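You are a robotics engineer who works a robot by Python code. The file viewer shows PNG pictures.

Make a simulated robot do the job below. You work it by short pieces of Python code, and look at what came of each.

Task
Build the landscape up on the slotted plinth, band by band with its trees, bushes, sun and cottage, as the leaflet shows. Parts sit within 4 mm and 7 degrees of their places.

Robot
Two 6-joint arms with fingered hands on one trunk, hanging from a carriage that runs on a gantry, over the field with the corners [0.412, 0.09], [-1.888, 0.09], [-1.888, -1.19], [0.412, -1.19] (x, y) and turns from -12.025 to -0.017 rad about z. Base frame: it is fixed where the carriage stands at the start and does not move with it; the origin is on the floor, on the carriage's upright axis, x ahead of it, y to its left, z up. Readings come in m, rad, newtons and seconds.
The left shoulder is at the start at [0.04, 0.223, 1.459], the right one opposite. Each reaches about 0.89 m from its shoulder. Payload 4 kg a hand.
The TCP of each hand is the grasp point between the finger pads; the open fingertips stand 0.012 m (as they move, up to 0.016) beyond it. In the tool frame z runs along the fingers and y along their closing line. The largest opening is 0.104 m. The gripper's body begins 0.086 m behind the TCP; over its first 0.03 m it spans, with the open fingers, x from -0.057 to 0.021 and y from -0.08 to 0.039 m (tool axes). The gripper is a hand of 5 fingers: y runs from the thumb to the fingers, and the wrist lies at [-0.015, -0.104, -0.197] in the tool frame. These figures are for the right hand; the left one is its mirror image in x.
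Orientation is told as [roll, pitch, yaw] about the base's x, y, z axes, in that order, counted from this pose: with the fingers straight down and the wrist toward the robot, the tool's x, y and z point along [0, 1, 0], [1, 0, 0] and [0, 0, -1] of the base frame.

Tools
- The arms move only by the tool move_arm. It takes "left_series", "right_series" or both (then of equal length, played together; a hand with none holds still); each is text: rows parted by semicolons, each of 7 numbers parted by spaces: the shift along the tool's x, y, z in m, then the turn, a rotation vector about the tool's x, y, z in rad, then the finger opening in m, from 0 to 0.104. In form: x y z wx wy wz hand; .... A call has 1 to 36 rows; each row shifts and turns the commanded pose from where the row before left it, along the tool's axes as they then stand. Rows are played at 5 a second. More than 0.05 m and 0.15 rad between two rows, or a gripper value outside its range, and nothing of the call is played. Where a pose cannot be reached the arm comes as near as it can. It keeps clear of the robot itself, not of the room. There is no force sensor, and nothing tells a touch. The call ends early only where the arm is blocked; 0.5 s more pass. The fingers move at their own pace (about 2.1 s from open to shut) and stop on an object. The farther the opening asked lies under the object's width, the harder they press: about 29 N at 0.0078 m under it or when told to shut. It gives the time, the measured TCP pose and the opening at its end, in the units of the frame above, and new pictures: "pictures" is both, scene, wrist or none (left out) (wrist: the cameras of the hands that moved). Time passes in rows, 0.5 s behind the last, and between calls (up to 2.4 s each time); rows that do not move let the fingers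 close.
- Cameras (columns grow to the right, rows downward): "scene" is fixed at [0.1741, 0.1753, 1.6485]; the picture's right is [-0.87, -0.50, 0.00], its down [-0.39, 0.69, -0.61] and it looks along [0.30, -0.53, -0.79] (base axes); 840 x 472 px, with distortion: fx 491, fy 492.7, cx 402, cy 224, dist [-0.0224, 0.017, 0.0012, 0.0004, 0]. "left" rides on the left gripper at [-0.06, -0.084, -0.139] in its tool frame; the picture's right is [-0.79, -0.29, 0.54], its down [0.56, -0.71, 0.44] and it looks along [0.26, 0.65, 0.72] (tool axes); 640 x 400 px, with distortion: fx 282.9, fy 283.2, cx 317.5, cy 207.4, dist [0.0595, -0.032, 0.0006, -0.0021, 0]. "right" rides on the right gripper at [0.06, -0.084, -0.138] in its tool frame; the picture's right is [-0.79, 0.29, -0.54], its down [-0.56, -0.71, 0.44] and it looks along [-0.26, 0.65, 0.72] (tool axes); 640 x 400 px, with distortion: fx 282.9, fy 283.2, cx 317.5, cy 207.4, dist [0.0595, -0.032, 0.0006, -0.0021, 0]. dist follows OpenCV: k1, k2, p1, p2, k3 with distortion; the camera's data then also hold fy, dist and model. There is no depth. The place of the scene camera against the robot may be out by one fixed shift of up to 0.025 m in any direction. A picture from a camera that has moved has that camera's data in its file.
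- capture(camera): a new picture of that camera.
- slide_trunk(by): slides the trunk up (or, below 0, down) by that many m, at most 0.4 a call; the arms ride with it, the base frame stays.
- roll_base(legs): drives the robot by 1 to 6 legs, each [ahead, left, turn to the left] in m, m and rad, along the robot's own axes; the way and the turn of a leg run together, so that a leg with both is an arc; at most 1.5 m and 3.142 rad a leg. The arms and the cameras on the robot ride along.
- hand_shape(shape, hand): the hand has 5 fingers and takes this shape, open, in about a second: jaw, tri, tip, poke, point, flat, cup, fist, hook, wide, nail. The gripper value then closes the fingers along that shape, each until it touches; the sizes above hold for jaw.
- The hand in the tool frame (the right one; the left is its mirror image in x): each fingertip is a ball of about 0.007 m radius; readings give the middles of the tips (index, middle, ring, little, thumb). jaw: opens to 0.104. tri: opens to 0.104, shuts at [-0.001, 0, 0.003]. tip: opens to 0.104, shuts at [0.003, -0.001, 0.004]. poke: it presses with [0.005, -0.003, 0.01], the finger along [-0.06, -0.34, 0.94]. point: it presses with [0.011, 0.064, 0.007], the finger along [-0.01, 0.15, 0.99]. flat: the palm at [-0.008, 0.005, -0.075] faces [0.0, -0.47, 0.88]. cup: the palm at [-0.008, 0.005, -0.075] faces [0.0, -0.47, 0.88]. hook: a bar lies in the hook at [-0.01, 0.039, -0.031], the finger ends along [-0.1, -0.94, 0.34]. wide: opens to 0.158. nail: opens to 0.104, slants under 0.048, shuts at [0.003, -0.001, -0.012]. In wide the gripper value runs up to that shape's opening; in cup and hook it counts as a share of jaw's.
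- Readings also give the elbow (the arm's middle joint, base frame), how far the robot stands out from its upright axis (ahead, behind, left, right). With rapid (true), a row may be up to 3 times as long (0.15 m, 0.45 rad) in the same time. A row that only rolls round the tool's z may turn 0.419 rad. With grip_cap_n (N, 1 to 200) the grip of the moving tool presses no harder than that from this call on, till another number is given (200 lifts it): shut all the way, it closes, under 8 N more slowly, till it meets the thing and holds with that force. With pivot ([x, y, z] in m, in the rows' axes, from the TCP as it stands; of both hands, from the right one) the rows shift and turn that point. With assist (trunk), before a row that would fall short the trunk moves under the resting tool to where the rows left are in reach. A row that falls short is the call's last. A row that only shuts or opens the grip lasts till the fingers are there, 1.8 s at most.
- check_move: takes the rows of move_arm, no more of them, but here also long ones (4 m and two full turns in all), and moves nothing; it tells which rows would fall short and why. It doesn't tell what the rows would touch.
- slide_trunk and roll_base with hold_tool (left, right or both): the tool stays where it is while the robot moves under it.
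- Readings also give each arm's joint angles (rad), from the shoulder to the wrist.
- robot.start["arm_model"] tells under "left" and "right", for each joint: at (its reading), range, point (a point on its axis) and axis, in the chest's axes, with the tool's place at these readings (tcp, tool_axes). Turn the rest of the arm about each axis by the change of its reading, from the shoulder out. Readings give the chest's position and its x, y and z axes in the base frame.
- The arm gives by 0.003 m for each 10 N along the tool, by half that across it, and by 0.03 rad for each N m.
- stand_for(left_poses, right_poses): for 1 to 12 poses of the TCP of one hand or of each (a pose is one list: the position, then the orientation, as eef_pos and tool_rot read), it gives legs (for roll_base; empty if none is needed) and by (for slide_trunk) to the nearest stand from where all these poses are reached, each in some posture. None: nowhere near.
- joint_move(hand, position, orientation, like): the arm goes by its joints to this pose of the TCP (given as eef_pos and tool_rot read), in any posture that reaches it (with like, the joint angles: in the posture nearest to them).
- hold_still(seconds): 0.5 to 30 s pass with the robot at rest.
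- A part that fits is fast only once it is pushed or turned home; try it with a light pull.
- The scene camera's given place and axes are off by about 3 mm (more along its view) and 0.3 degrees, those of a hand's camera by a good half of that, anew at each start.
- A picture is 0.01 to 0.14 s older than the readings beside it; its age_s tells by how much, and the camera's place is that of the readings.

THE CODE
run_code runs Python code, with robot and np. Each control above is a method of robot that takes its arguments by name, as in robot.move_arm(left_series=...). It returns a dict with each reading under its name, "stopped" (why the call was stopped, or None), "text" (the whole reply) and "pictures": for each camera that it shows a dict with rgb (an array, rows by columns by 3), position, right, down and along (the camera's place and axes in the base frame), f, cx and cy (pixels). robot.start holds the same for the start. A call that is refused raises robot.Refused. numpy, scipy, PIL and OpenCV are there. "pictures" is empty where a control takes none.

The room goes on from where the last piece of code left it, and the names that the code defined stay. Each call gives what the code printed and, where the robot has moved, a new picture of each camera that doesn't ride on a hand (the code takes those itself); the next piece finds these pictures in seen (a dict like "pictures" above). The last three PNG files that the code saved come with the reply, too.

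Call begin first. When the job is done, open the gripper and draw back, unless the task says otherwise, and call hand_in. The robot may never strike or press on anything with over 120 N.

Request:
begin()

```text
The code runs in /workdir/runs/start0.
time: 0.0
left_eef_pos: [0.6482, 0.0275, 0.9805]
left_tool_rot: [0.004, 0.0, 0.0]
left_opening: 0.1036
left_shape: jaw
left_fingertips: [[-0.0108, 0.0581, 0.0031], [0.0106, 0.0591, 0.0043], [0.0307, 0.0586, -0.0003], [0.0544, 0.0549, -0.0184], [0.0005, -0.0589, 0.0026]]
left_joint angles: [0.553, -0.234, 0.0, 1.079, 2.861, 1.002, -3.009]
left_elbow: [0.2411, 0.1411, 1.1916]
right_eef_pos: [0.3484, -0.4516, 1.0109]
right_tool_rot: [0.0, 0.0, 0.0]
right_opening: 0.1036
right_shape: jaw
right_fingertips: [[0.011, 0.0582, 0.0024], [-0.01, 0.0589, 0.0038], [-0.0306, 0.0593, -0.0001], [-0.0555, 0.0553, -0.018], [0.0009, -0.0592, 0.0028]]
right_joint angles: [-0.82, 1.225, 0.0, 2.063, 0.194, -0.536, 1.056]
right_elbow: [-0.0264, -0.5479, 1.3584]
trunk travel left (down, up): [-0.712, 0.088]
robot x, y, heading: [0.004, -0.0012, 0.002]
stands out: [0.724, 0.096, 0.29, 0.624]
chest position: [0.0002, -0.0003, 1.4585]
chest axes: [[1.0, 0.0, 0.0], [0.0, 1.0, 0.0], [0.0, 0.0, 1.0]]
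at 0 s; pictures: scene
```

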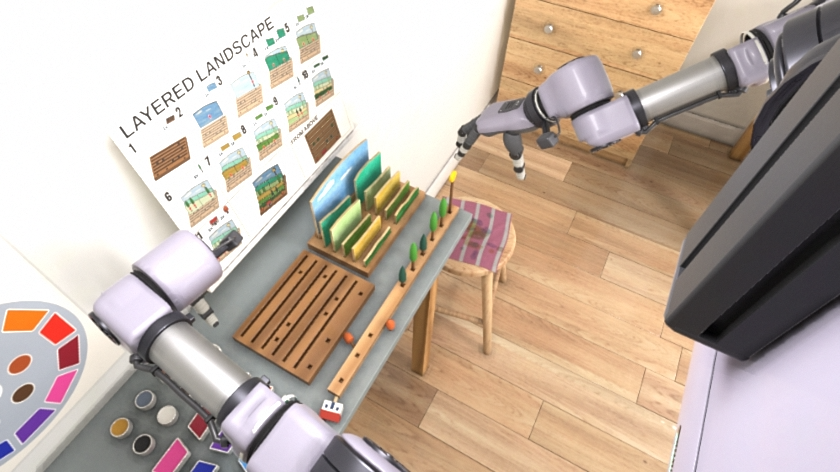

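```python
import numpy as np, cv2, json
from PIL import Image
print(robot.start.keys())
for k,v in robot.start.items():
    if k not in ('pictures',): print(k, v)
def sv(name, rgb, scale=1):
    im=Image.fromarray(rgb)
    if scale!=1: im=im.resize((int(im.width*scale),int(im.height*scale)),Image.LANCZOS)
    im.save(name)
for c in ['left','right','scene']:
    r=robot.capture(camera=c)
    p=r['pictures'][c]
    print({k:v for k,v in p.items() if k!='rgb'})
    sv(c+'.png',p['rgb'],2)
```

```text
dict_keys(['stopped', 'text', 'time', 'left_eef_pos', 'left_tool_rot', 'left_opening', 'left_shape', 'left_fingertips', 'left_joint angles', 'left_elbow', 'right_eef_pos', 'right_tool_rot', 'right_opening', 'right_shape', 'right_fingertips', 'right_joint angles', 'right_elbow', 'trunk travel left (down, up)', 'robot x, y, heading', 'stands out', 'chest position', 'chest axes', 'pictures', 'arm_model'])
stopped None
text time: 0.0
left_eef_pos: [0.6482, 0.0275, 0.9805]
left_tool_rot: [0.004, 0.0, 0.0]
left_opening: 0.1036
left_shape: jaw
left_fingertips: [[-0.0108, 0.0581, 0.0031], [0.0106, 0.0591, 0.0043], [0.0307, 0.0586, -0.0003], [0.0544, 0.0549, -0.0184], [0.0005, -0.0589, 0.0026]]
left_joint angles: [0.553, -0.234, 0.0, 1.079, 2.861, 1.002, -3.009]
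left_elbow: [0.2411, 0.1411, 1.1916]
right_eef_pos: [0.3484, -0.4516, 1.0109]
right_tool_rot: [0.0, 0.0, 0.0]
right_opening: 0.1036
right_shape: jaw
right_fingertips: [[0.011, 0.0582, 0.0024], [-0.01, 0.0589, 0.0038], [-0.0306, 0.0593, -0.0001], [-0.0555, 0.0553, -0.018], [0.0009, -0.0592, 0.0028]]
right_joint angles: [-0.82, 1.225, 0.0, 2.063, 0.194, -0.536, 1.056]
right_elbow: [-0.0264, -0.5479, 1.3584]
trunk travel left (down, up): [-0.712, 0.088]
robot x, y, heading: [0.004, -0.0012, 0.002]
stands out: [0.724, 0.096, 0.29, 0.624]
chest position: [0.0002, -0.0003, 1.4585]
chest axes: [[1.0, 0.0, 0.0], [0.0, 1.0, 0.0], [0.0, 0.0, 1.0]]
time 0.0
left_eef_pos [0.6482, 0.0275, 0.9805]
left_tool_rot [0.004, 0.0, 0.0]
left_opening 0.1036
left_shape jaw
left_fingertips [[-0.0108, 0.0581, 0.0031], [0.0106, 0.0591, 0.0043], [0.0307, 0.0586, -0.0003], [0.0544, 0.0549, -0.0184], [0.0005, -0.0589, 0.0026]]
left_joint angles [0.553, -0.234, 0.0, 1.079, 2.861, 1.002, -3.009]
left_elbow [0.2411, 0.1411, 1.1916]
right_eef_pos [0.3484, -0.4516, 1.0109]
right_tool_rot [0.0, 0.0, 0.0]
right_opening 0.1036
right_shape jaw
right_fingertips [[0.011, 0.0582, 0.0024], [-0.01, 0.0589, 0.0038], [-0.0306, 0.0593, -0.0001], [-0.0555, 0.0553, -0.018], [0.0009, -0.0592, 0.0028]]
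right_joint angles [-0.82, 1.225, 0.0, 2.063, 0.194, -0.536, 1.056]
right_elbow [-0.0264, -0.5479, 1.3584]
trunk travel left (down, up) [-0.712, 0.088]
robot x, y, heading [0.004, -0.0012, 0.002]
stands out [0.724, 0.096, 0.29, 0.624]
chest position [0.0002, -0.0003, 1.4585]
chest axes [[1.0, 0.0, 0.0], [0.0, 1.0, 0.0], [0.0, 0.0, 1.0]]
arm_model {'left': {'at': [0.55397, -0.23335, 0.0, 1.07896, 2.8599, 1.00234, -3.00895], 'range': [[-1.15192, 2.96706], [-0.40143, 2.56563], [0.0, 0.0], [0.03491, 2.51327], [-2.86234, 2.86234], [-2.00713, 2.00713], [-3.00197, 3.00197]], 'point': [[0.04, 0.1524, 0.0], [0.04, 0.223, 0.0], [0.0928, 0.1991, -0.0854], [0.2419, 0.1434, -0.2688], [0.3413, 0.1264, -0.2912], [0.5431, 0.0415, -0.281], [0.5762, 0.0417, -0.3249]], 'axis': [[0.0, -1.0, 0.0], [0.8505, 0.0, 0.5261], [0.0, 0.0, 0.0], [-0.1217, -0.9729, 0.1967], [-0.9913, 0.1092, -0.0729], [0.1031, 0.9912, 0.0828], [-0.6022, -0.004, 0.7983]], 'slides': [False, False, False, False, False, False, False], 'tcp': [0.6477, 0.0273, -0.4783], 'tool_axes': [[-0.0025, 1.0, 0.0031], [1.0, 0.0025, 0.0005], [0.0005, 0.0031, -1.0]]}, 'right': {'at': [-0.82048, 1.2254, 0.0, 2.06228, 0.19408, -0.53494, 1.0561], 'range': [[-1.15192, 2.96706], [-0.40143, 2.56563], [0.0, 0.0], [0.03491, 2.51327], [-2.86234, 2.86234], [-2.00713, 2.00713], [-3.00197, 3.00197]], 'point': [[0.04, -0.1523, 0.0], [0.04, -0.223, 0.0], [0.0144, -0.3201, -0.0238], [-0.0246, -0.5468, -0.1016], [0.0495, -0.528, -0.1711], [0.2438, -0.4656, -0.2509], [0.2769, -0.4655, -0.2949]], 'axis': [[0.0, -1.0, 0.0], [-0.6819, 0.0, 0.7315], [0.0, 0.0, 0.0], [0.6883, -0.3385, 0.6416], [0.718, 0.4441, -0.536], [0.6953, -0.4922, 0.5237], [0.6018, 0.0003, -0.7987]], 'slides': [False, False, False, False, False, False, False], 'tcp': [0.3483, -0.4505, -0.4482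], 'tool_axes': [[-0.0002, 1.0, 0.0002], [1.0, 0.0002, -0.0001], [-0.0001, 0.0002, -1.0]]}}
{'position': array([ 0.564 , -0.0334,  1.12  ]), 'right': array([-0.287 , -0.7875, -0.5455]), 'down': array([-0.708 ,  0.5579, -0.4329]), 'along': array([ 0.6452,  0.2619, -0.7177]), 'f': 282.9, 'cx': 317.5, 'cy': 207.4, 'fy': 283.2, 'dist': array([ 0.0595, -0.032 ,  0.0006, -0.0021,  0.    ]), 'model': 'radial', 'age_s': 0.023}
{'position': array([ 0.2636, -0.3902,  1.1498]), 'right': array([ 0.2879, -0.7891,  0.5427]), 'down': array([-0.7067, -0.5575, -0.4358]), 'along': array([ 0.6464, -0.2581, -0.7181]), 'f': 282.9, 'cx': 317.5, 'cy': 207.4, 'fy': 283.2, 'dist': array([ 0.0595, -0.032 ,  0.0006, -0.0021,  0.    ]), 'model': 'radial', 'age_s': 0.017}
{'position': array([0.1741, 0.1753, 1.6485]), 'right': array([-0.8685, -0.4957,  0.    ]), 'down': array([-0.3931,  0.6888, -0.6091]), 'along': array([ 0.3019, -0.529 , -0.7931]), 'f': 491.0, 'cx': 402.0, 'cy': 224.0, 'fy': 492.7, 'dist': array([-0.0224,  0.017 ,  0.0012,  0.0004,  0.    ]), 'model': 'radial', 'age_s': 0.066}
at 0 s; pictures: left.png, right.png, scene.png
```

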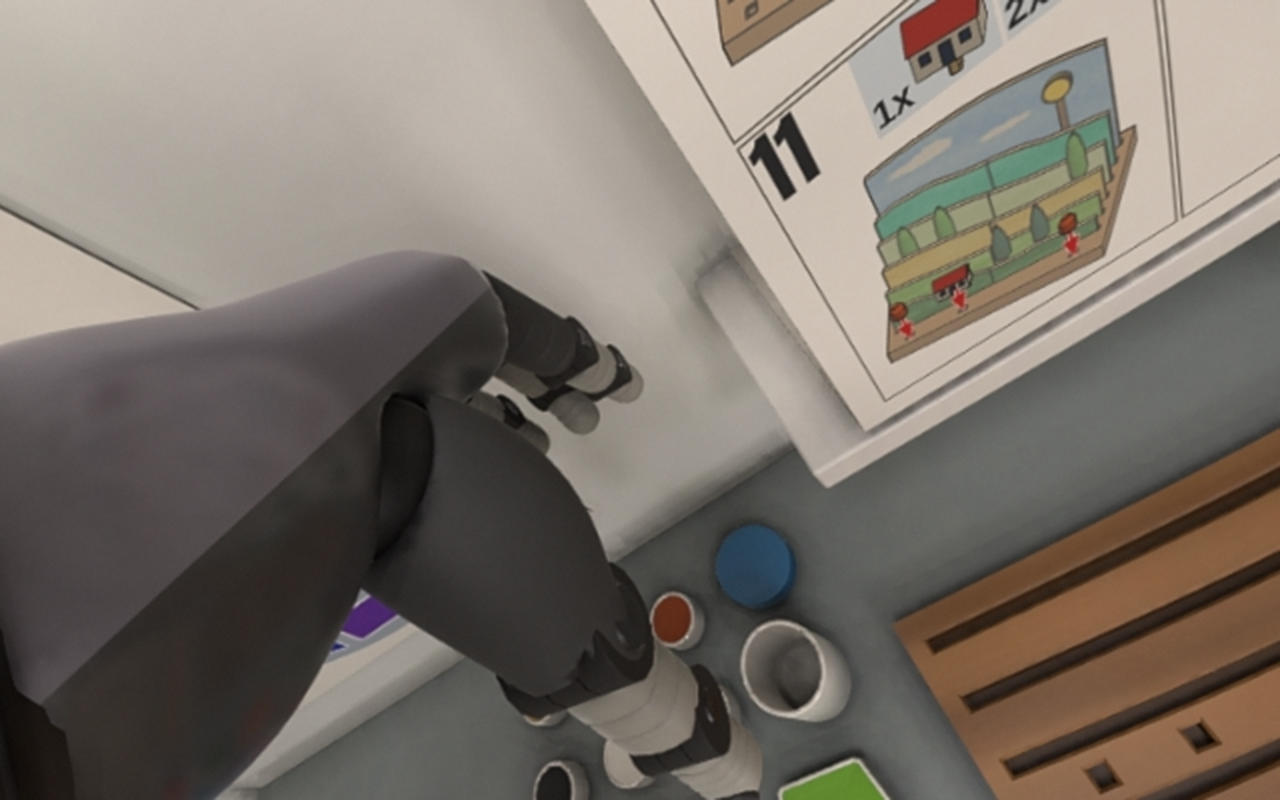

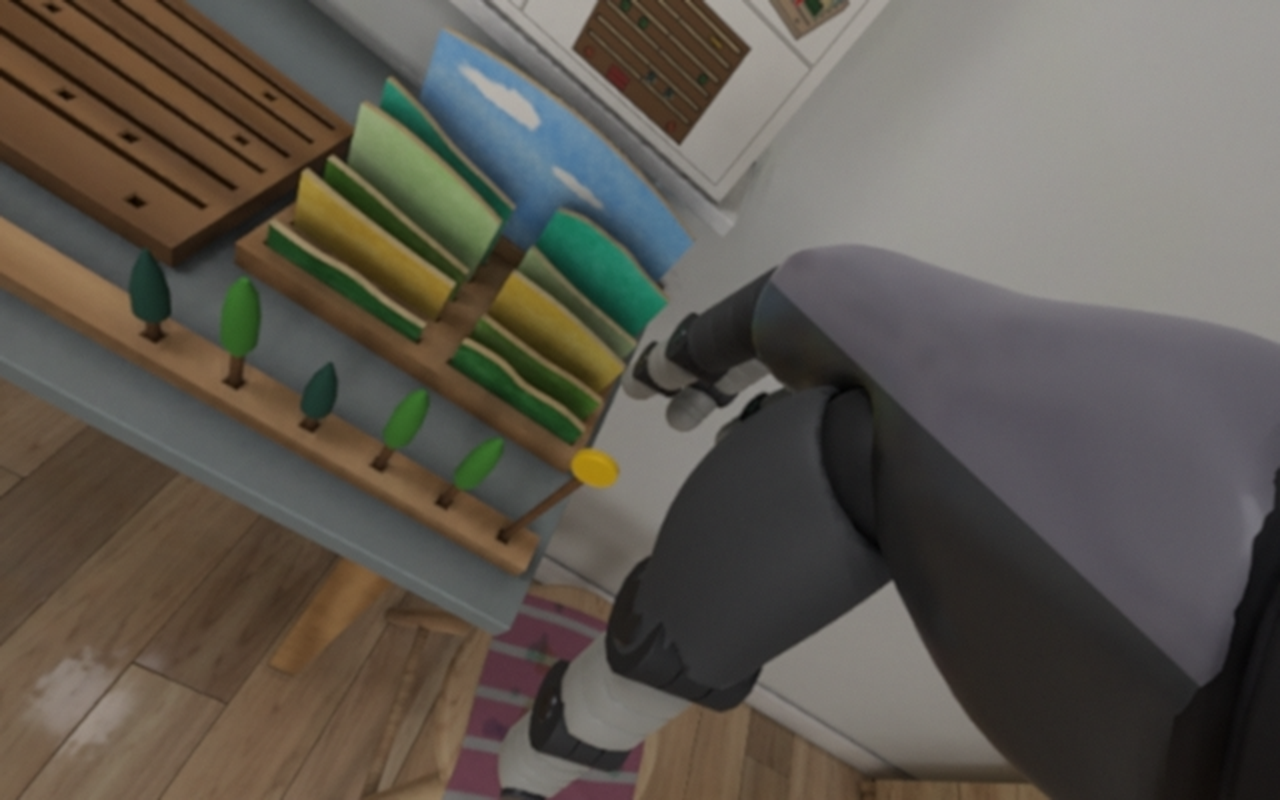

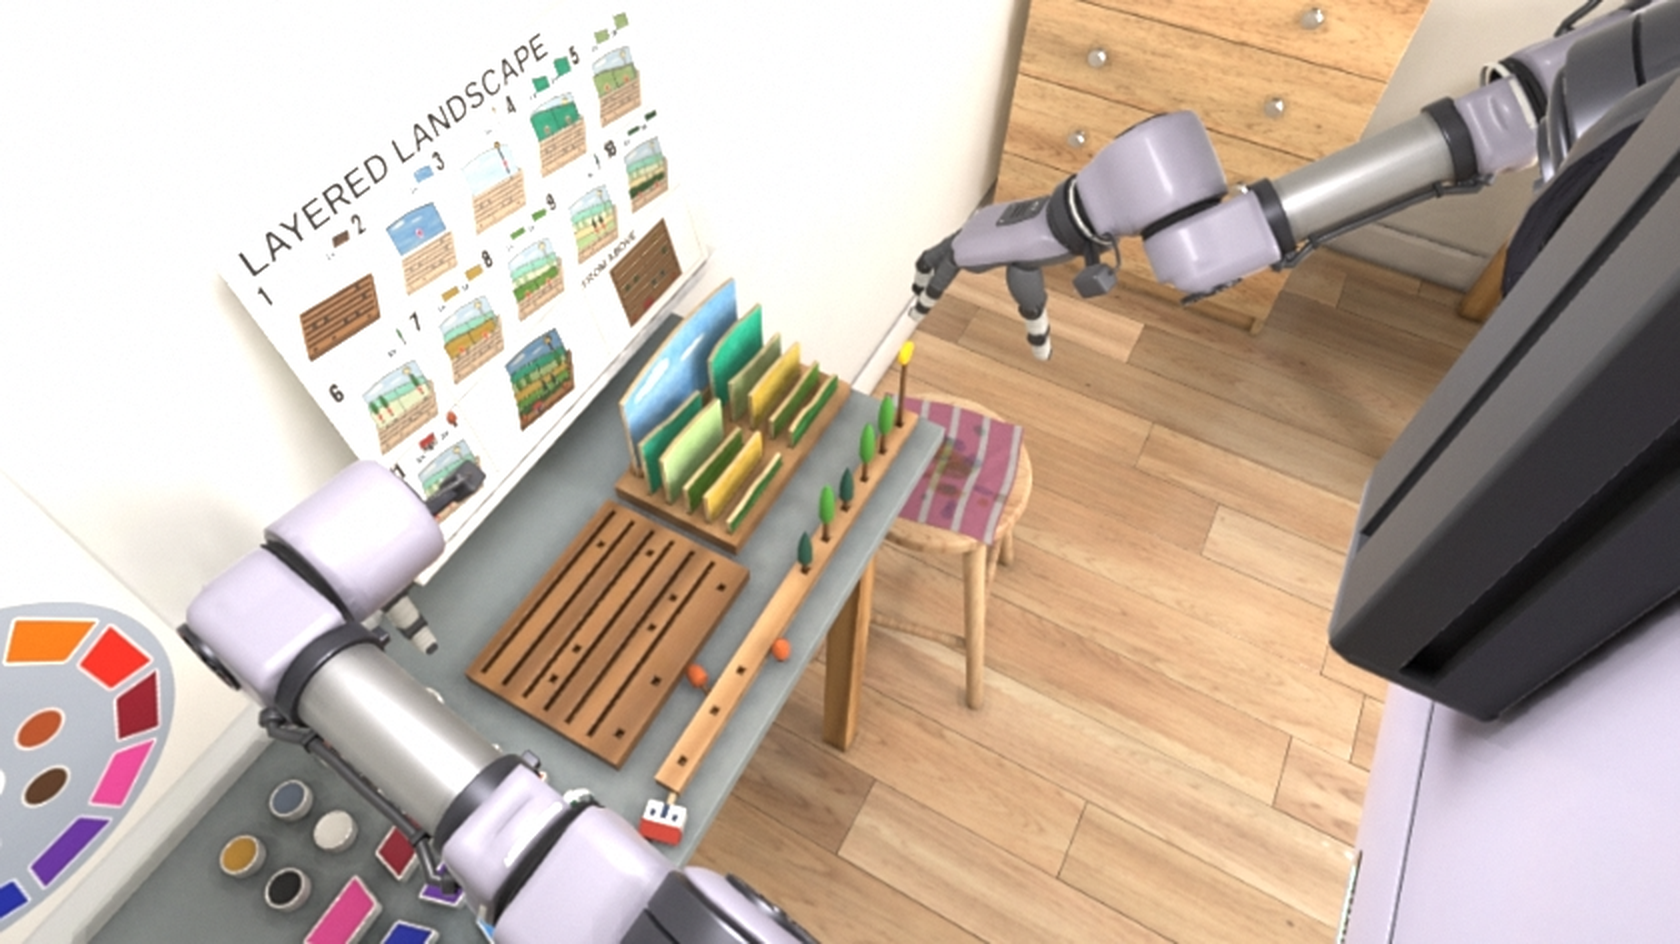

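```python
from scipy.spatial.transform import Rotation as Rot
import pickle, time
R0=np.array([[0,1,0],[1,0,0],[0,0,-1.]]).T
def rpy2R(rpy): return Rot.from_euler('xyz',rpy).as_matrix()@R0
def R2rpy(R): return Rot.from_matrix(R@R0.T).as_euler('xyz')
def camK(p): return np.array([[p['f'],0,p['cx']],[0,p.get('fy',p['f']),p['cy']],[0,0,1.]])
def camR(p):
    M=np.array([p['right'],p['down'],p['along']],float).T
    U,_,Vt=np.linalg.svd(M); return U@Vt
def ray(p,uv):
    x=cv2.undistortPointsIter(np.array([[uv]],float),camK(p),np.array(p['dist'],float),None,None,(cv2.TERM_CRITERIA_COUNT|cv2.TERM_CRITERIA_EPS,50,1e-9))[0,0]
    d=camR(p)@np.array([x[0],x[1],1.]); return np.array(p['position'],float),d/np.linalg.norm(d)
def proj(p,P):
    P=np.atleast_2d(np.array(P,float)); Q=(P-p['position'])@camR(p)
    uv,_=cv2.projectPoints(Q,np.zeros(3),np.zeros(3),camK(p),np.array(p['dist'],float))
    return uv[:,0,:]
def onz(p,uv,z):
    o,d=ray(p,uv); return o+d*(z-o[2])/d[2]
def onplane(p,uv,n,P0):
    o,d=ray(p,uv); n=np.array(n,float); return o+d*((np.array(P0)-o)@n)/(d@n)
def tri(obs):
    A=np.zeros((3,3));b=np.zeros(3)
    for p,uv in obs:
        o,d=ray(p,uv); M=np.eye(3)-np.outer(d,d); A+=M;b+=M@o
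    X=np.linalg.solve(A,b)
    return X,[np.round(proj(p,X)[0]-uv,1) for p,uv in obs]
PIC={}
def cap(c,name=None):
    r=robot.capture(camera=c); p=r['pictures'][c]
    p['rd']={k:v for k,v in r.items() if k not in('pictures','text')}
    if name: PIC[name]=p
    return p
np.set_printoptions(precision=4,suppress=True,linewidth=150)
S0=cap('scene','S0');L0=cap('left','L0');Rr0=cap('right','R0')
print(tri([(S0,(721/2,587/2)),(Rr0,(136/2,201/2))]))
print(tri([(S0,(601/2,544/2)),(Rr0,(269/2,96/2))]))
print(tri([(S0,(906/2,353/2)),(Rr0,(596/2,468/2))]))
print(tri([(S0,(945/2,430/2)),(Rr0,(512/2,625/2))]))
print(tri([(S0,(554/2,679/2)),(L0,(1102/2,776/2))]))
print(tri([(S0,(467/2,674/2)),(L0,(893/2,622/2))]))
print(tri([(S0,(735/2,280/2)),(Rr0,(694/2,241/2))]))
print(tri([(S0,(620/2,402/2)),(Rr0,(443/2,30/2))]))
print(tri([(S0,(424/2,585/2)),(L0,(828/2,487/2))]))
print(tri([(S0,(704/2,247/2)),(Rr0,(718/2,201/2))]))
print(S0['rd'])
```

```text
(array([ 0.475 , -0.1913,  0.8222]), [array([-0.1, -0.1]), array([-0.1,  0.1])])
(array([ 0.6042, -0.1732,  0.822 ]), [array([-0.1, -0.1]), array([-0.2,  0.1])])
(array([ 0.4202, -0.4617,  0.9263]), [array([-0.1, -0.3]), array([-0.6,  0.3])])
(array([ 0.3773, -0.4941,  0.7955]), [array([-0.7, -0.7]), array([-1.2,  1.5])])
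(array([ 0.5583, -0.0392,  0.8146]), [array([-0.,  0.]), array([0., 0.])])
(array([ 0.6359, -0.0041,  0.8069]), [array([-0.9,  0.1]), array([1.7, 0.6])])
(array([ 0.6186, -0.457 ,  0.9382]), [array([ 0. , -0.7]), array([-1. ,  0.3])])
(array([ 0.6229, -0.2597,  0.9367]), [array([0.1, 0.5]), array([ 0.8, -0.3])])
(array([ 0.6534, -0.0211,  0.9305]), [array([-0.8, -0.2]), array([1.7, 1. ])])
(array([ 0.6583, -0.4605,  0.9564]), [array([-0.1,  1.9]), array([ 2.8, -0.7])])
{'stopped': None, 'taken': ''}
at 0 s; pictures: none, as the robot has not moved
```

```python
ST={'last':robot.start}
CMD={h:(np.array(robot.start[h+'_eef_pos']),rpy2R(robot.start[h+'_tool_rot'])) for h in('left','right')}
GRIP={'left':0.104,'right':0.104}
def meas(h,r=None):
    r=r or ST['last']; return np.array(r[h+'_eef_pos']),rpy2R(r[h+'_tool_rot'])
def mkrows(p0,Ra,wps,g0,step=0.03,rstep=0.12):
    # wps: list of (pos,R,grip or None, nrows or None)
    rows=[];p,R,g=p0.copy(),Ra.copy(),g0
    for w in wps:
        p1=np.array(w[0],float) if w[0] is not None else p; R1=w[1] if w[1] is not None else R
        g1=w[2] if len(w)>2 and w[2] is not None else g
        rv=Rot.from_matrix(R.T@R1).as_rotvec()
        n=max(1,int(np.ceil(np.linalg.norm(p1-p)/step-1e-6)),int(np.ceil(np.linalg.norm(rv)/rstep-1e-6)))
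        if len(w)>3 and w[3]: n=max(n,w[3])
        Rc=R.copy()
        for i in range(n):
            d=Rc.T@((p1-p)/n); rows.append(list(d)+list(rv/n)+[g1])
            Rc=Rc@Rot.from_rotvec(rv/n).as_matrix()
        p,R,g=p1,R1,g1
    return rows,p,R,g
def rtxt(rows): return '; '.join(' '.join('%.6f'%v for v in r) for r in rows)
def report(h,r):
    p,R=meas(h,r); e=Rot.from_matrix(R@CMD[h][1].T).as_rotvec()
    print(h,'t=%.1f'%r['time'],'pos',p,'rpy',np.array(r[h+'_tool_rot']),'open',r[h+'_opening'],'err',np.round((p-CMD[h][0])*1000,1),np.round(e,3),'stopped',r['stopped'])
def go(h,wps,step=0.03,rstep=0.12,quiet=False,**kw):
    rows,p,R,g=mkrows(CMD[h][0],CMD[h][1],wps,GRIP[h],step,rstep)
    for i in range(0,len(rows),36):
        r=robot.move_arm(**{h+'_series':rtxt(rows[i:i+36])},**kw); ST['last']=r
        if r['stopped']:
            print('STOPPED',r['text']); CMD[h]=meas(h,r); GRIP[h]=rows[min(i+35,len(rows)-1)][6]; return r
    CMD[h]=(p,R);GRIP[h]=g
    if not quiet: report(h,r)
    return r
def chk(h,wps,step=0.05,rstep=0.15):
    rows,p,R,g=mkrows(CMD[h][0],CMD[h][1],wps,GRIP[h],step,rstep)
    if len(rows)>36: rows,p,R,g=mkrows(CMD[h][0],CMD[h][1],wps,GRIP[h],0.2,0.6)
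    r=robot.check_move(**{h+'_series':rtxt(rows)}); print(r['text']); return r
AM=robot.start['arm_model']
def fk(h,q,chest=np.zeros(3),cR=np.eye(3),pts=False):
    m=AM[h]; Rr=np.eye(3); t=np.zeros(3); P=[]
    for i in range(7):
        a=np.array(m['axis'][i]); c=np.array(m['point'][i]); P.append(chest+cR@(Rr@c+t))
        if np.linalg.norm(a)<0.5: continue
        Ri=Rot.from_rotvec(a/np.linalg.norm(a)*(q[i]-m['at'][i])).as_matrix()
        t=Rr@(c-Ri@c)+t; Rr=Rr@Ri
    out=(chest+cR@(Rr@np.array(m['tcp'])+t), cR@Rr@np.array(m['tool_axes']).T)
    return out+(np.array(P),) if pts else out
from scipy.optimize import least_squares
def chestpose():
    r=ST['last']; return np.array(r['chest position']),np.array(r['chest axes']).T
def ik(h,p,R,q0=None,chest=None,cR=None):
    if chest is None: chest,cR=chestpose()
    if cR is None: cR=np.eye(3)
    q0=np.array(ST['last'][h+'_joint angles'] if q0 is None else q0,float); idx=[0,1,3,4,5,6]
    rg=np.array(AM[h]['range'])[idx]
    def f(x):
        q=np.zeros(7);q[idx]=x; a,B=fk(h,q,chest,cR)
        return np.r_[a-p,0.2*Rot.from_matrix(B@R.T).as_rotvec()]
    s=least_squares(f,np.clip(q0[idx],rg[:,0]+1e-4,rg[:,1]-1e-4),bounds=(rg[:,0],rg[:,1]))
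    q=np.zeros(7);q[idx]=s.x; return q,np.linalg.norm(s.fun)
def allik(h,p,R,n=30,**kw):
    rg=np.array(AM[h]['range']); sols=[]; rs=np.random.RandomState(0)
    for i in range(n):
        q,e=ik(h,np.array(p,float),R,rg[:,0]+rs.rand(7)*(rg[:,1]-rg[:,0]),**kw)
        if e<1e-3 and not any(np.abs(q-s).max()<0.05 for s in sols): sols.append(q)
    return sols
print(fk('right',robot.start['right_joint angles'],*chestpose()))
for h,p,rpy in [('right',[0.55,-0.35,1.1],[0,-0.7,0]),('right',[0.55,-0.15,1.1],[0,-0.7,0]),('right',[0.6,-0.35,0.93],[0,0,0]),('right',[0.6,-0.1,0.93],[0,0,0]),('right',[0.48,-0.1,0.85],[0,0,0]),('left',[0.45,0.1,1.0],[0,0,0]),('left',[0.55,-0.1,0.9],[0,0,0])]:
    print(h,p,rpy,ik(h,np.array(p),rpy2R(rpy)));print(allik(h,p,rpy2R(rpy),12))
print(onplane(S0,(218/2,272/2),[0,1,0],[0,-0.021,0]))
```

```text
(array([ 0.3486, -0.4506,  1.0105]), array([[ 0.0001,  1.    ,  0.0001],
       [ 1.    , -0.0001,  0.0001],
       [ 0.0001,  0.0001, -1.    ]]))
right [0.55, -0.35, 1.1] [0, -0.7, 0] (array([-0.1145,  0.3091,  0.    ,  1.9231,  0.0759, -0.4587,  0.2393]), np.float64(1.6442152238941067e-11))
[array([-0.1145,  0.3091,  0.    ,  1.9231,  0.0759, -0.4587,  0.2393])]
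right [0.55, -0.15, 1.1] [0, -0.7, 0] (array([-0.0754, -0.4014,  0.    ,  1.9678, -0.029 , -0.5456, -0.3645]), np.float64(0.01258942615799659))
[]
right [0.6, -0.35, 0.93] [0, 0, 0] (array([ 0.3671,  0.1666,  0.    ,  1.2225,  0.1974, -0.9492, -0.0698]), np.float64(3.8979923038520037e-14))
[array([ 0.3793,  0.3982,  0.    ,  1.0608, -2.6177,  0.8447,  2.8857]), array([ 0.3671,  0.1666,  0.    ,  1.2225,  0.1974, -0.9492, -0.0698])]
right [0.6, -0.1, 0.93] [0, 0, 0] (array([ 0.3644, -0.3433,  0.    ,  1.1255, -0.4344, -0.8759,  0.1897]), np.float64(1.0014260173118377e-09))
[array([ 0.3644, -0.3433,  0.    ,  1.1255, -0.4344, -0.8759,  0.1897])]
right [0.48, -0.1, 0.85] [0, 0, 0] (array([ 0.0185, -0.3824,  0.    ,  1.2996, -0.4899, -0.6969,  0.1562]), np.float64(4.390193493437307e-10))
[array([ 0.0185, -0.3824,  0.    ,  1.2996, -0.4899, -0.6969,  0.1562])]
left [0.45, 0.1, 1.0] [0, 0, 0] (array([-0.08  , -0.227 ,  0.    ,  1.9842,  2.8623,  1.2562, -3.002 ]), np.float64(0.046431605999380975))
[]
left [0.55, -0.1, 0.9] [0, 0, 0] (array([ 0.3883, -0.4014,  0.    ,  0.9605,  2.7089,  0.7714, -2.9049]), np.float64(0.026365471961757373))
[]
[ 0.6686 -0.021   1.271 ]
at 0 s; pictures: none, as the robot has not moved
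```

```python
for p in [[0.6,0.03,1.0],[0.55,0.03,1.02],[0.5,0.03,1.05],[0.55,0.0,1.05],[0.55,0.1,1.05],[0.5,0.2,1.05],[0.45,0.3,1.05]]:
    print(p,ik('left',np.array(p),rpy2R([0,0,0])),allik('left',p,rpy2R([0,0,0]),12))
r=chk('left',[([0.55,0.0275,1.03],None)])
```

```text
[0.6, 0.03, 1.0] (array([ 0.3942, -0.2889,  0.    ,  1.3752,  2.792 ,  1.1429, -3.002 ]), np.float64(0.015272132340710698)) []
[0.55, 0.03, 1.02] (array([ 0.256 , -0.3461,  0.    ,  1.6123,  2.7517,  1.2453, -3.002 ]), np.float64(0.031487697828787506)) []
[0.5, 0.03, 1.05] (array([ 0.1528, -0.3484,  0.    ,  1.8379,  2.8323,  1.3902, -3.002 ]), np.float64(0.051437267760942915)) []
[0.55, 0.0, 1.05] (array([ 0.3096, -0.4014,  0.    ,  1.6093,  2.7305,  1.3204, -3.002 ]), np.float64(0.03550470715348312)) []
[0.55, 0.1, 1.05] (array([ 0.2559, -0.2   ,  0.    ,  1.7666,  2.8623,  1.3813, -3.002 ]), np.float64(0.037715231983284324)) []
[0.5, 0.2, 1.05] (array([ 0.089 , -0.0388,  0.    ,  2.0136,  2.8623,  1.4288, -3.002 ]), np.float64(0.05673068936167849)) [array([ 0.1318, -0.2693,  0.    ,  1.9347, -0.237 , -1.4093, -0.0962])]
[0.45, 0.3, 1.05] (array([-0.0462,  0.1635,  0.    ,  2.1613,  2.8623,  1.4546, -3.002 ]), np.float64(0.08630473682633533)) [array([-0.0286,  0.6718,  0.    ,  1.9932, -2.6031,  1.2462, -2.8691]), array([-0.0329,  0.1463,  0.    ,  2.1291,  0.1145, -1.4459,  0.0778])]
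left hand would fall short: row 1, 2, 3 (row 1: joint 4, 6 at its end (1 is at the shoulder); short by 0.026 m and 0.017 rad; no clear posture reaches the last pose from here; it does with the tool turned by [-0.524, 0.0, 0.0] rad about the base axes; with assist the robot looks for a place from which the rows are in reach)
left fingertips at the last pose, as now bent (base frame): [[0.608, 0.016, 1.028], [0.609, 0.037, 1.027], [0.608, 0.058, 1.031], [0.604, 0.082, 1.049], [0.491, 0.027, 1.028]]
at 0 s; pictures: scene
```

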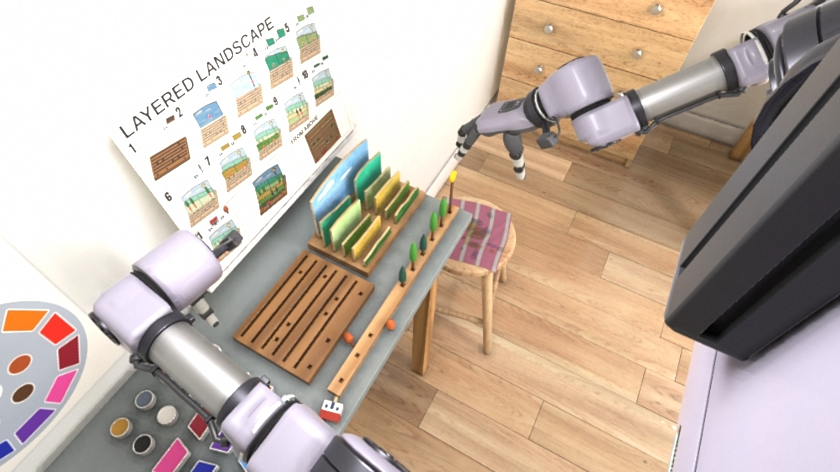

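```python
q0=np.array(ST['last']['left_joint angles']); q1=np.array([-0.1,0.3,0,1.9,2.7,1.0,-2.85])
ch,cR=chestpose()
W=[]
for s in np.linspace(0,1,11)[1:]:
    q=q0+(q1-q0)*s; p,R,P=fk('left',q,ch,cR,True); W.append((p,R))
    print(p,R2rpy(R),p+R@np.array([0,0.066,0.01]),P[3])
r=chk('left',W)
```

```text
[0.6392 0.0719 0.9654] [ 0.0451 -0.0184  0.0567] [0.7053 0.0761 0.9566] [0.2256 0.1609 1.1736]
[0.6278 0.1162 0.9541] [ 0.092  -0.0408  0.1038] [0.6937 0.124  0.9468] [0.2078 0.179  1.1596]
[0.6138 0.1586 0.9462] [ 0.1415 -0.0669  0.1428] [0.6795 0.1695 0.9407] [0.1886 0.1973 1.1475]
[0.5978 0.1986 0.9419] [ 0.193  -0.0962  0.1729] [0.6631 0.2119 0.9384] [0.1682 0.2157 1.1377]
[0.5802 0.2356 0.9411] [ 0.2458 -0.128   0.1935] [0.6452 0.2508 0.9399] [0.147  0.234  1.1301]
[0.5618 0.2692 0.9438] [ 0.2997 -0.1616  0.2043] [0.6264 0.2856 0.945 ] [0.1251 0.2524 1.1249]
[0.5429 0.2989 0.9498] [ 0.3541 -0.1962  0.2051] [0.6073 0.3159 0.9534] [0.103  0.2706 1.1222]
[0.524  0.3246 0.9587] [ 0.4089 -0.2307  0.1956] [0.5883 0.3414 0.9648] [0.0808 0.2888 1.1218]
[0.5054 0.3459 0.9701] [ 0.4634 -0.2643  0.1761] [0.5697 0.3618 0.9787] [0.0589 0.3067 1.1239]
[0.4875 0.3626 0.9837] [ 0.5174 -0.2962  0.1468] [0.5517 0.3771 0.9947] [0.0375 0.3244 1.1283]
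every row is in reach
left fingertips at the last pose, as now bent (base frame): [[0.545, 0.363, 0.993], [0.54, 0.381, 1.003], [0.534, 0.396, 1.016], [0.52, 0.407, 1.041], [0.431, 0.355, 0.965]]
at 0 s; pictures: scene
```

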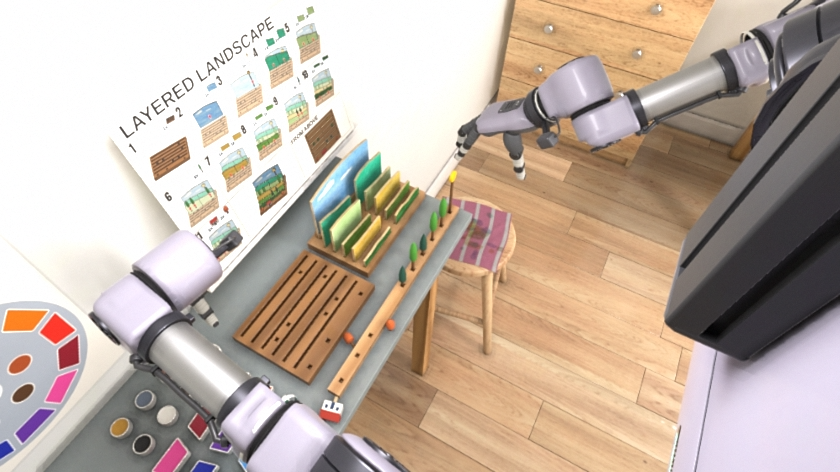

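```python
qa=np.array([0.15,-0.2,0,1.85,2.82,1.0,-2.95]); qb=np.array([-0.15,0.3,0,2.15,2.7,1.0,-2.85])
W=[]
for A,B in((q0,qa),(qa,qb)):
  for s in np.linspace(0,1,7)[1:]:
    q=A+(B-A)*s; p,R,P=fk('left',q,ch,cR,True); W.append((p,R))
    print(p,R2rpy(R),p+R@np.array([0,0.066,0.01]),P[3])
```

```text
[0.6441 0.0391 0.9912] [-0.0089 -0.0586  0.039 ] [0.7105 0.0416 0.9851] [0.2235 0.1448 1.1762]
[0.6381 0.0528 1.0044] [-0.0197 -0.1172  0.0767] [0.7046 0.0578 1.0022] [0.2043 0.1467 1.1642]
[0.6295 0.0674 1.0195] [-0.031  -0.1757  0.1148] [0.6958 0.0747 1.0212] [0.1844 0.1486 1.1534]
[0.6182 0.0825 1.0364] [-0.0431 -0.2341  0.1533] [0.684  0.0922 1.0419] [0.1637 0.1505 1.144 ]
[0.6044 0.0979 1.0551] [-0.0562 -0.2925  0.1921] [0.6694 0.1099 1.0645] [0.1424 0.1524 1.1361]
[0.5882 0.1133 1.0756] [-0.0703 -0.351   0.2312] [0.652  0.1276 1.0889] [0.1206 0.1543 1.1295]
[0.5731 0.1584 1.0639] [ 0.0189 -0.3722  0.235 ] [0.6364 0.1738 1.0785] [0.1045 0.1826 1.1214]
[0.5568 0.2004 1.0571] [ 0.1096 -0.3957  0.2279] [0.6196 0.216  1.0734] [0.0876 0.2112 1.1165]
[0.54   0.2386 1.055 ] [ 0.2018 -0.4199  0.2094] [0.6025 0.2539 1.0729] [0.0705 0.2399 1.1148]
[0.5233 0.2728 1.057 ] [ 0.2952 -0.4434  0.1795] [0.5855 0.287  1.0767] [0.0534 0.2684 1.1163]
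[0.507  0.3026 1.0626] [ 0.3894 -0.4648  0.1382] [0.5691 0.3151 1.084 ] [0.0368 0.2967 1.1211]
[0.4917 0.3279 1.0713] [ 0.4838 -0.4826  0.0862] [0.5536 0.3379 1.0941] [0.021  0.3244 1.1289]
at 0 s; pictures: none, as the robot has not moved
```

```python
r=go('left',W); print(r['text'])
sv('left.png',cap('left')['rgb'],1.5)
```

```text
left t=1.1 pos [0.6338 0.0625 1.0144] rpy [-0.028 -0.153  0.1  ] open 0.1036 err [ 142.1 -265.4  -56.9] [-0.516  0.276 -0.147] stopped None
time: 1.1
left_eef_pos: [0.6338, 0.0625, 1.0144]
left_tool_rot: [-0.028, -0.153, 0.1]
left_opening: 0.1036
left_shape: jaw
left_fingertips: [[-0.0108, 0.0581, 0.0031], [0.0106, 0.0591, 0.0043], [0.0307, 0.0586, -0.0003], [0.0544, 0.0549, -0.0184], [0.0005, -0.0589, 0.0026]]
left_joint angles: [0.379, -0.216, 0.0, 1.415, 2.848, 1.004, -2.983]
left_elbow: [0.1923, 0.1507, 1.1585]
left hand out of reach, approached as far as the arm can: row 3 (row 3: the arm would meet the robot's body; short by 0.009 m and 0.035 rad)
right_eef_pos: [0.3485, -0.4516, 1.0109]
right_tool_rot: [0.0, 0.0, 0.0]
right_opening: 0.1036
right_shape: jaw
right_fingertips: [[0.011, 0.0582, 0.0024], [-0.01, 0.0589, 0.0038], [-0.0306, 0.0593, -0.0001], [-0.0555, 0.0553, -0.018], [0.0009, -0.0592, 0.0028]]
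right_joint angles: [-0.82, 1.225, 0.0, 2.063, 0.195, -0.534, 1.056]
right_elbow: [-0.0264, -0.5479, 1.3584]
left joints allow a turn about the tool's z of: [0.0, 0.0]
trunk travel left (down, up): [-0.712, 0.088]
robot x, y, heading: [0.004, -0.0012, 0.002]
stands out: [0.705, 0.096, 0.289, 0.624]
chest position: [0.0003, -0.0003, 1.4585]
chest axes: [[1.0, 0.0, 0.0001], [0.0, 1.0, 0.0], [-0.0001, 0.0, 1.0]]
at 1 s; pictures: scene, left.png
```

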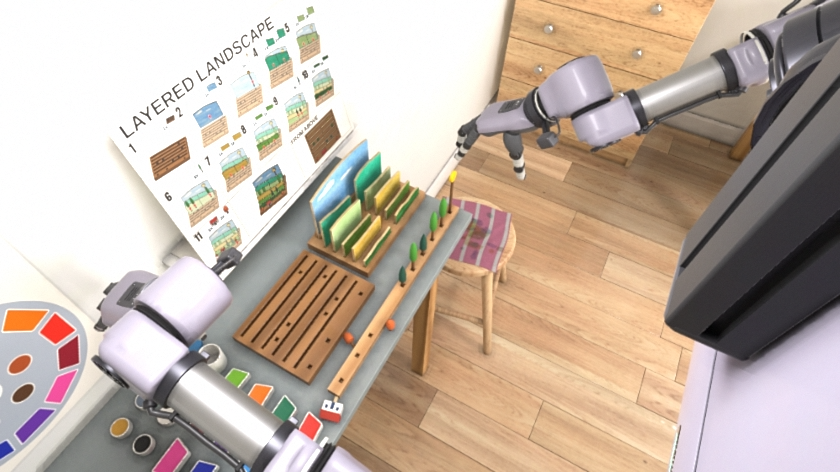

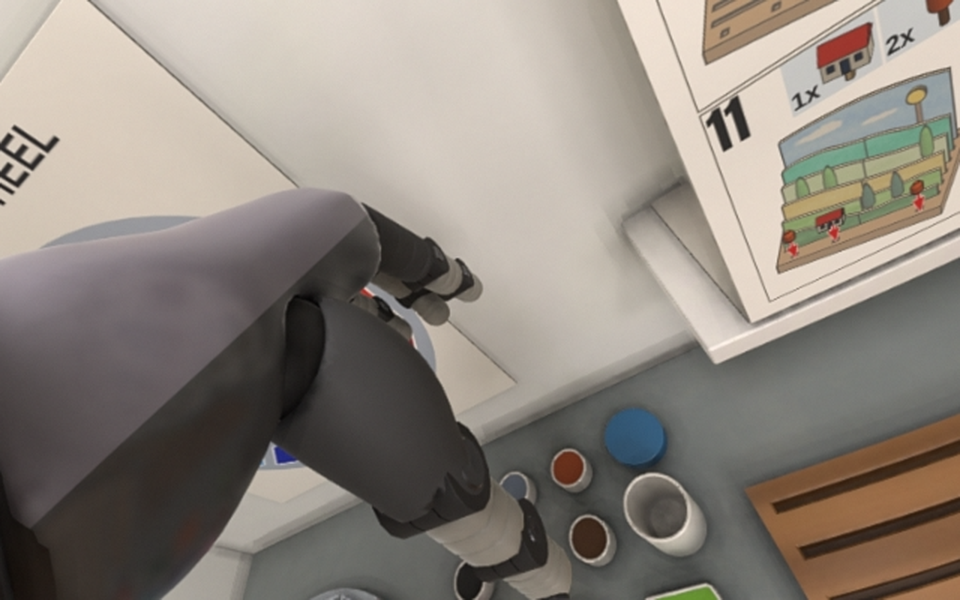

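```python
def short(r): return bool(r['stopped']) or ('out of reach' in r['text']) or ('short by' in r['text'])
def go(h,wps,step=0.03,rstep=0.12,quiet=False,**kw):
    rows,p,R,g=mkrows(CMD[h][0],CMD[h][1],wps,GRIP[h],step,rstep)
    for i in range(0,len(rows),36):
        r=robot.move_arm(**{h+'_series':rtxt(rows[i:i+36])},**kw); ST['last']=r
        if short(r):
            print('SHORT/STOPPED',r['text']); CMD[h]=meas(h,r); GRIP[h]=rows[min(i+35,len(rows)-1)][6]; raise RuntimeError('short')
    CMD[h]=(p,R);GRIP[h]=g
    if not quiet: report(h,r)
    return r
CMD['left']=meas('left')
q0=np.array(ST['last']['left_joint angles'])
qa=np.array([0.2,0.05,0,1.75,2.78,1.0,-2.9]); qb=np.array([-0.15,0.4,0,2.15,2.7,1.0,-2.85])
W=[]
for A,B in((q0,qa),(qa,qb)):
  for s in np.linspace(0,1,7)[1:]:
    q=A+(B-A)*s; p,R,P=fk('left',q,ch,cR,True); W.append((p,R))
    print(p,R2rpy(R),p+R@np.array([0,0.066,0.01]),P[3])
c=chk('left',W)
if 'every row is in reach' in c['text']:
    r=go('left',W); print(r['text'])
```

```text
[0.6314 0.0964 1.0145] [ 0.0073 -0.1829  0.1329] [0.6975 0.1053 1.0166] [0.1847 0.1639 1.1502]
[0.628  0.1286 1.0169] [ 0.0434 -0.2164  0.1601] [0.6937 0.1396 1.0214] [0.1761 0.179  1.1439]
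[0.6234 0.1593 1.0212] [ 0.0799 -0.2518  0.1824] [0.6886 0.1721 1.028 ] [0.1671 0.1941 1.1385]
[0.6178 0.1882 1.0273] [ 0.1169 -0.2889  0.1995] [0.6823 0.2024 1.0366] [0.1578 0.2094 1.1339]
[0.6113 0.2151 1.0351] [ 0.1544 -0.3274  0.2113] [0.6752 0.2304 1.047 ] [0.1481 0.2246 1.1303]
[0.6041 0.2399 1.0445] [ 0.1925 -0.3669  0.2175] [0.6673 0.2558 1.059 ] [0.1382 0.2399 1.1277]
[0.5852 0.2695 1.0452] [ 0.2574 -0.3915  0.2073] [0.648  0.2853 1.0614] [0.1185 0.2599 1.1241]
[0.5662 0.2954 1.0486] [ 0.3239 -0.4155  0.1876] [0.6286 0.3105 1.0666] [0.0986 0.2798 1.1228]
[0.5472 0.3173 1.0546] [ 0.3916 -0.438   0.1585] [0.6095 0.3311 1.0742] [0.0789 0.2995 1.1239]
[0.5287 0.3352 1.0626] [ 0.4599 -0.458   0.1203] [0.5908 0.3472 1.0837] [0.0595 0.3189 1.1272]
[0.5107 0.349  1.0723] [ 0.5282 -0.4749  0.0736] [0.5728 0.3587 1.0948] [0.0407 0.338  1.1328]
[0.4935 0.3588 1.0832] [ 0.5954 -0.4879  0.0191] [0.5555 0.3656 1.1069] [0.0228 0.3567 1.1405]
every row is in reach
left fingertips at the last pose, as now bent (base frame): [[0.546, 0.351, 1.103], [0.541, 0.369, 1.113], [0.534, 0.384, 1.126], [0.517, 0.393, 1.15], [0.439, 0.357, 1.054]]
left t=5.2 pos [0.4879 0.3582 1.0832] rpy [ 0.592 -0.494  0.022] open 0.1034 err [-5.6 -0.6 -0. ] [-0.003 -0.006  0.001] stopped None
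time: 5.2
left_eef_pos: [0.4879, 0.3582, 1.0832]
left_tool_rot: [0.592, -0.494, 0.022]
left_opening: 0.1034
left_shape: jaw
left_fingertips: [[-0.0108, 0.0581, 0.0031], [0.0106, 0.0591, 0.0043], [0.0307, 0.0586, -0.0003], [0.0544, 0.0549, -0.0184], [0.0005, -0.0589, 0.0026]]
left_joint angles: [-0.164, 0.4, 0.0, 2.161, 2.69, 0.997, -2.836]
left_elbow: [0.018, 0.3613, 1.1431]
right_eef_pos: [0.3483, -0.4518, 1.0109]
right_tool_rot: [0.0, 0.0, 0.0]
right_opening: 0.1036
right_shape: jaw
right_fingertips: [[0.011, 0.0582, 0.0024], [-0.01, 0.0589, 0.0038], [-0.0306, 0.0593, -0.0001], [-0.0555, 0.0553, -0.018], [0.0009, -0.0592, 0.0028]]
right_joint angles: [-0.82, 1.225, 0.0, 2.061, 0.195, -0.534, 1.056]
right_elbow: [-0.0264, -0.5479, 1.3584]
left joints allow a turn about the tool's z of: [0.175, -2.269]
trunk travel left (down, up): [-0.712, 0.088]
robot x, y, heading: [0.004, -0.0012, 0.002]
stands out: [0.556, 0.096, 0.425, 0.624]
chest position: [0.0002, -0.0004, 1.4585]
chest axes: [[1.0, -0.0001, 0.0], [0.0001, 1.0, -0.0001], [0.0, 0.0001, 1.0]]
at 5 s; pictures: scene
```

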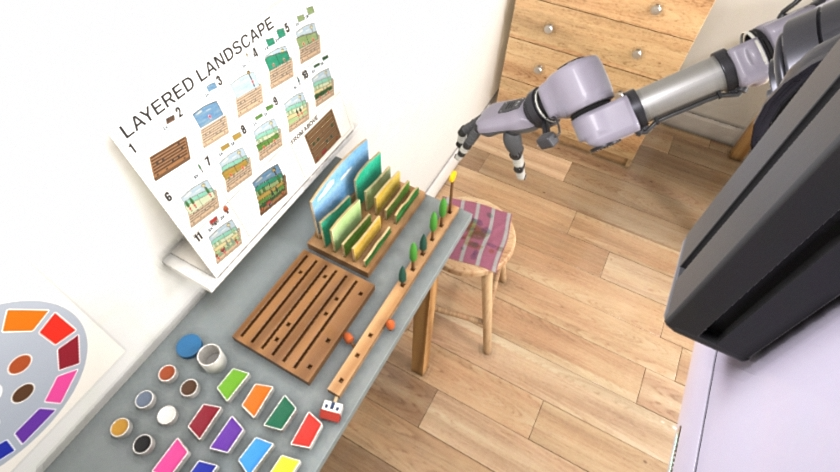

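```python
CMD['left']=meas('left'); CMD['right']=meas('right')
W=[([0.42,-0.43,1.08],rpy2R([0,-0.4,0])),([0.55,-0.36,1.1],rpy2R([0,-0.7,0]))]
c=chk('right',W)
if 'every row is in reach' in c['text']:
    r=go('right',W)
    p=cap('right','leaf1'); sv('right.png',p['rgb'],2.5)
```

```text
every row is in reach
right fingertips at the last pose, as now bent (base frame): [[0.596, -0.348, 1.135], [0.598, -0.369, 1.135], [0.595, -0.39, 1.138], [0.58, -0.414, 1.149], [0.506, -0.359, 1.061]]
right t=7.6 pos [ 0.5489 -0.3562  1.1002] rpy [-0.003 -0.698  0.006] open 0.1037 err [-1.1  3.8  0.2] [-0.002  0.002  0.004] stopped None
at 8 s; pictures: scene, right.png
```

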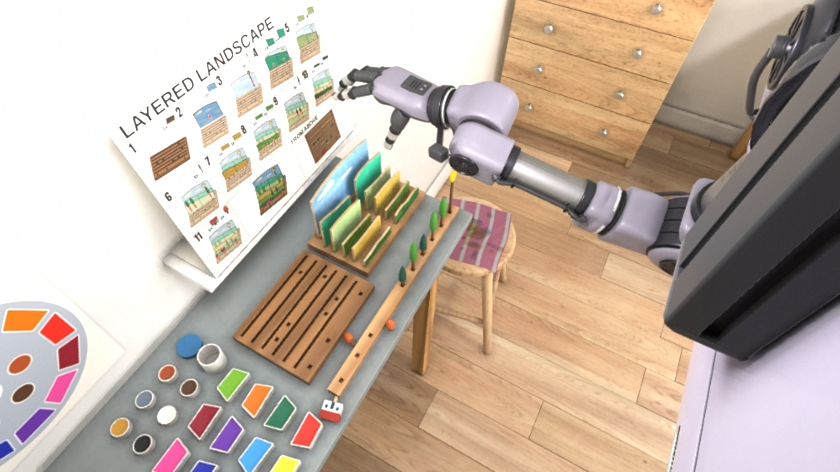

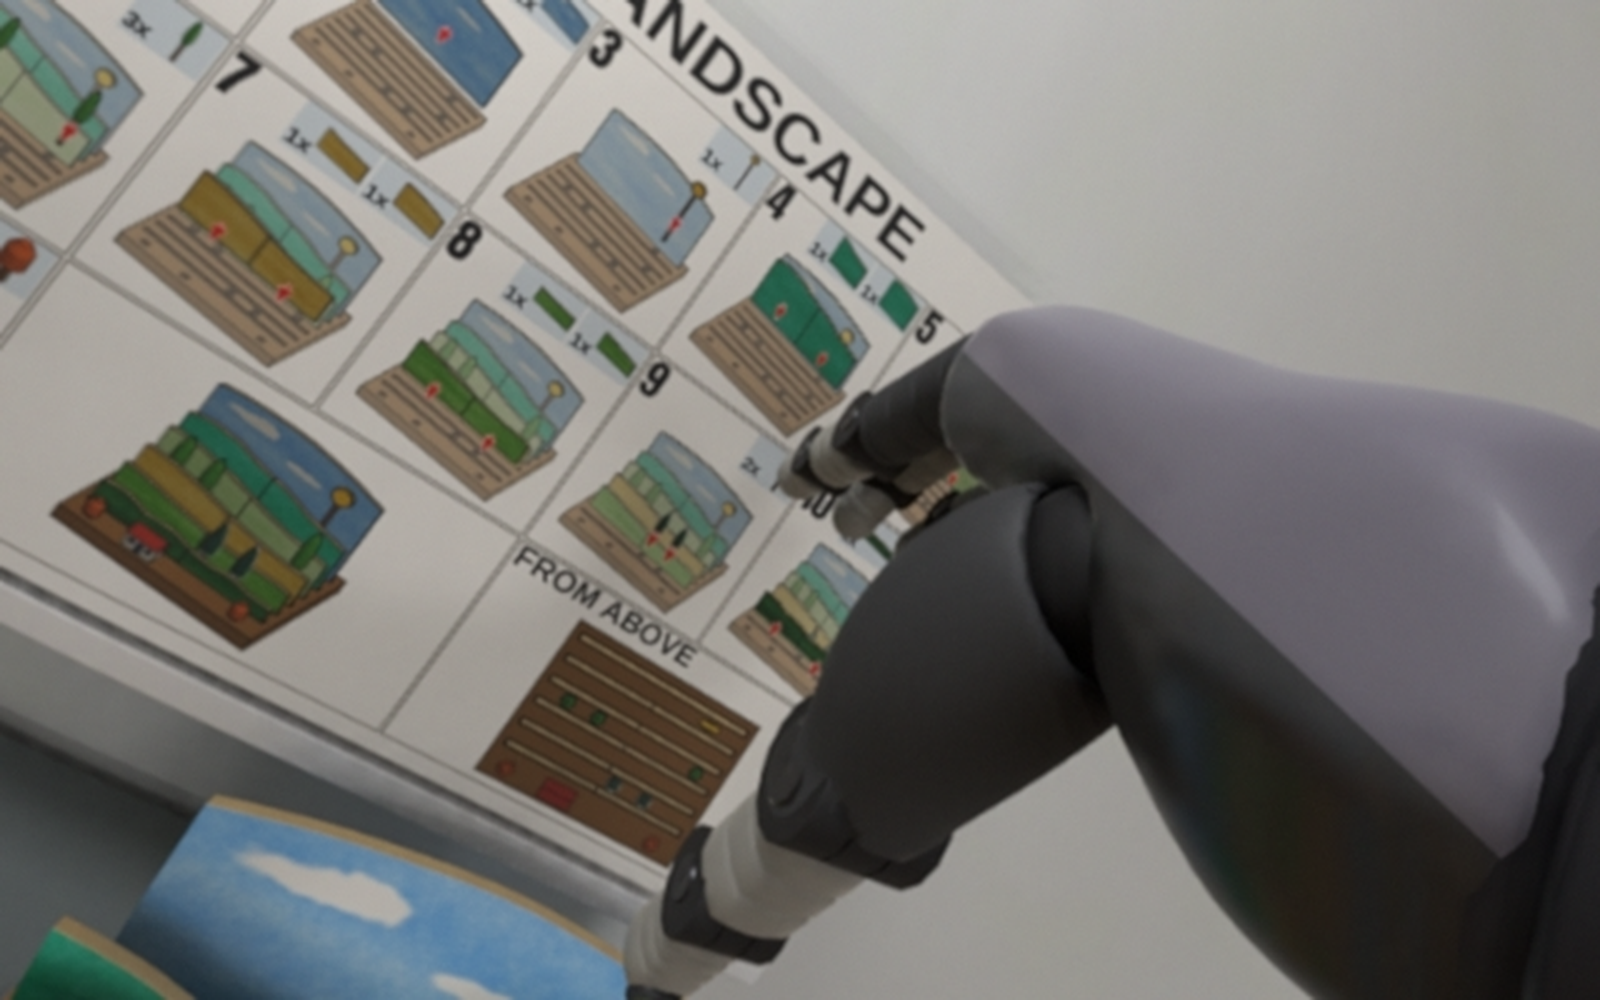

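```python
r=robot.hold_still(seconds=0.5); ST['last']=r; report('right',r); print(r['right_joint angles'], fk('right',r['right_joint angles'],*chestpose())[0])
p=cap('right','leaf1'); S1=cap('scene','S1')
print(p['position'])
pts=[((221/2.5,383/2.5),(545/2,327/2)),]
sv('scene.png',S1['rgb'][0:300,100:380],5)
```

```text
right t=8.1 pos [ 0.5486 -0.3565  1.1003] rpy [-0.003 -0.698  0.004] open 0.1037 err [-1.4  3.5  0.3] [-0.002  0.002  0.002] stopped None
[-0.117, 0.333, 0.0, 1.915, 0.087, -0.45, 0.251] [ 0.5499 -0.3563  1.099 ]
[ 0.397  -0.297   1.1528]
at 8 s; pictures: scene, scene.png
```

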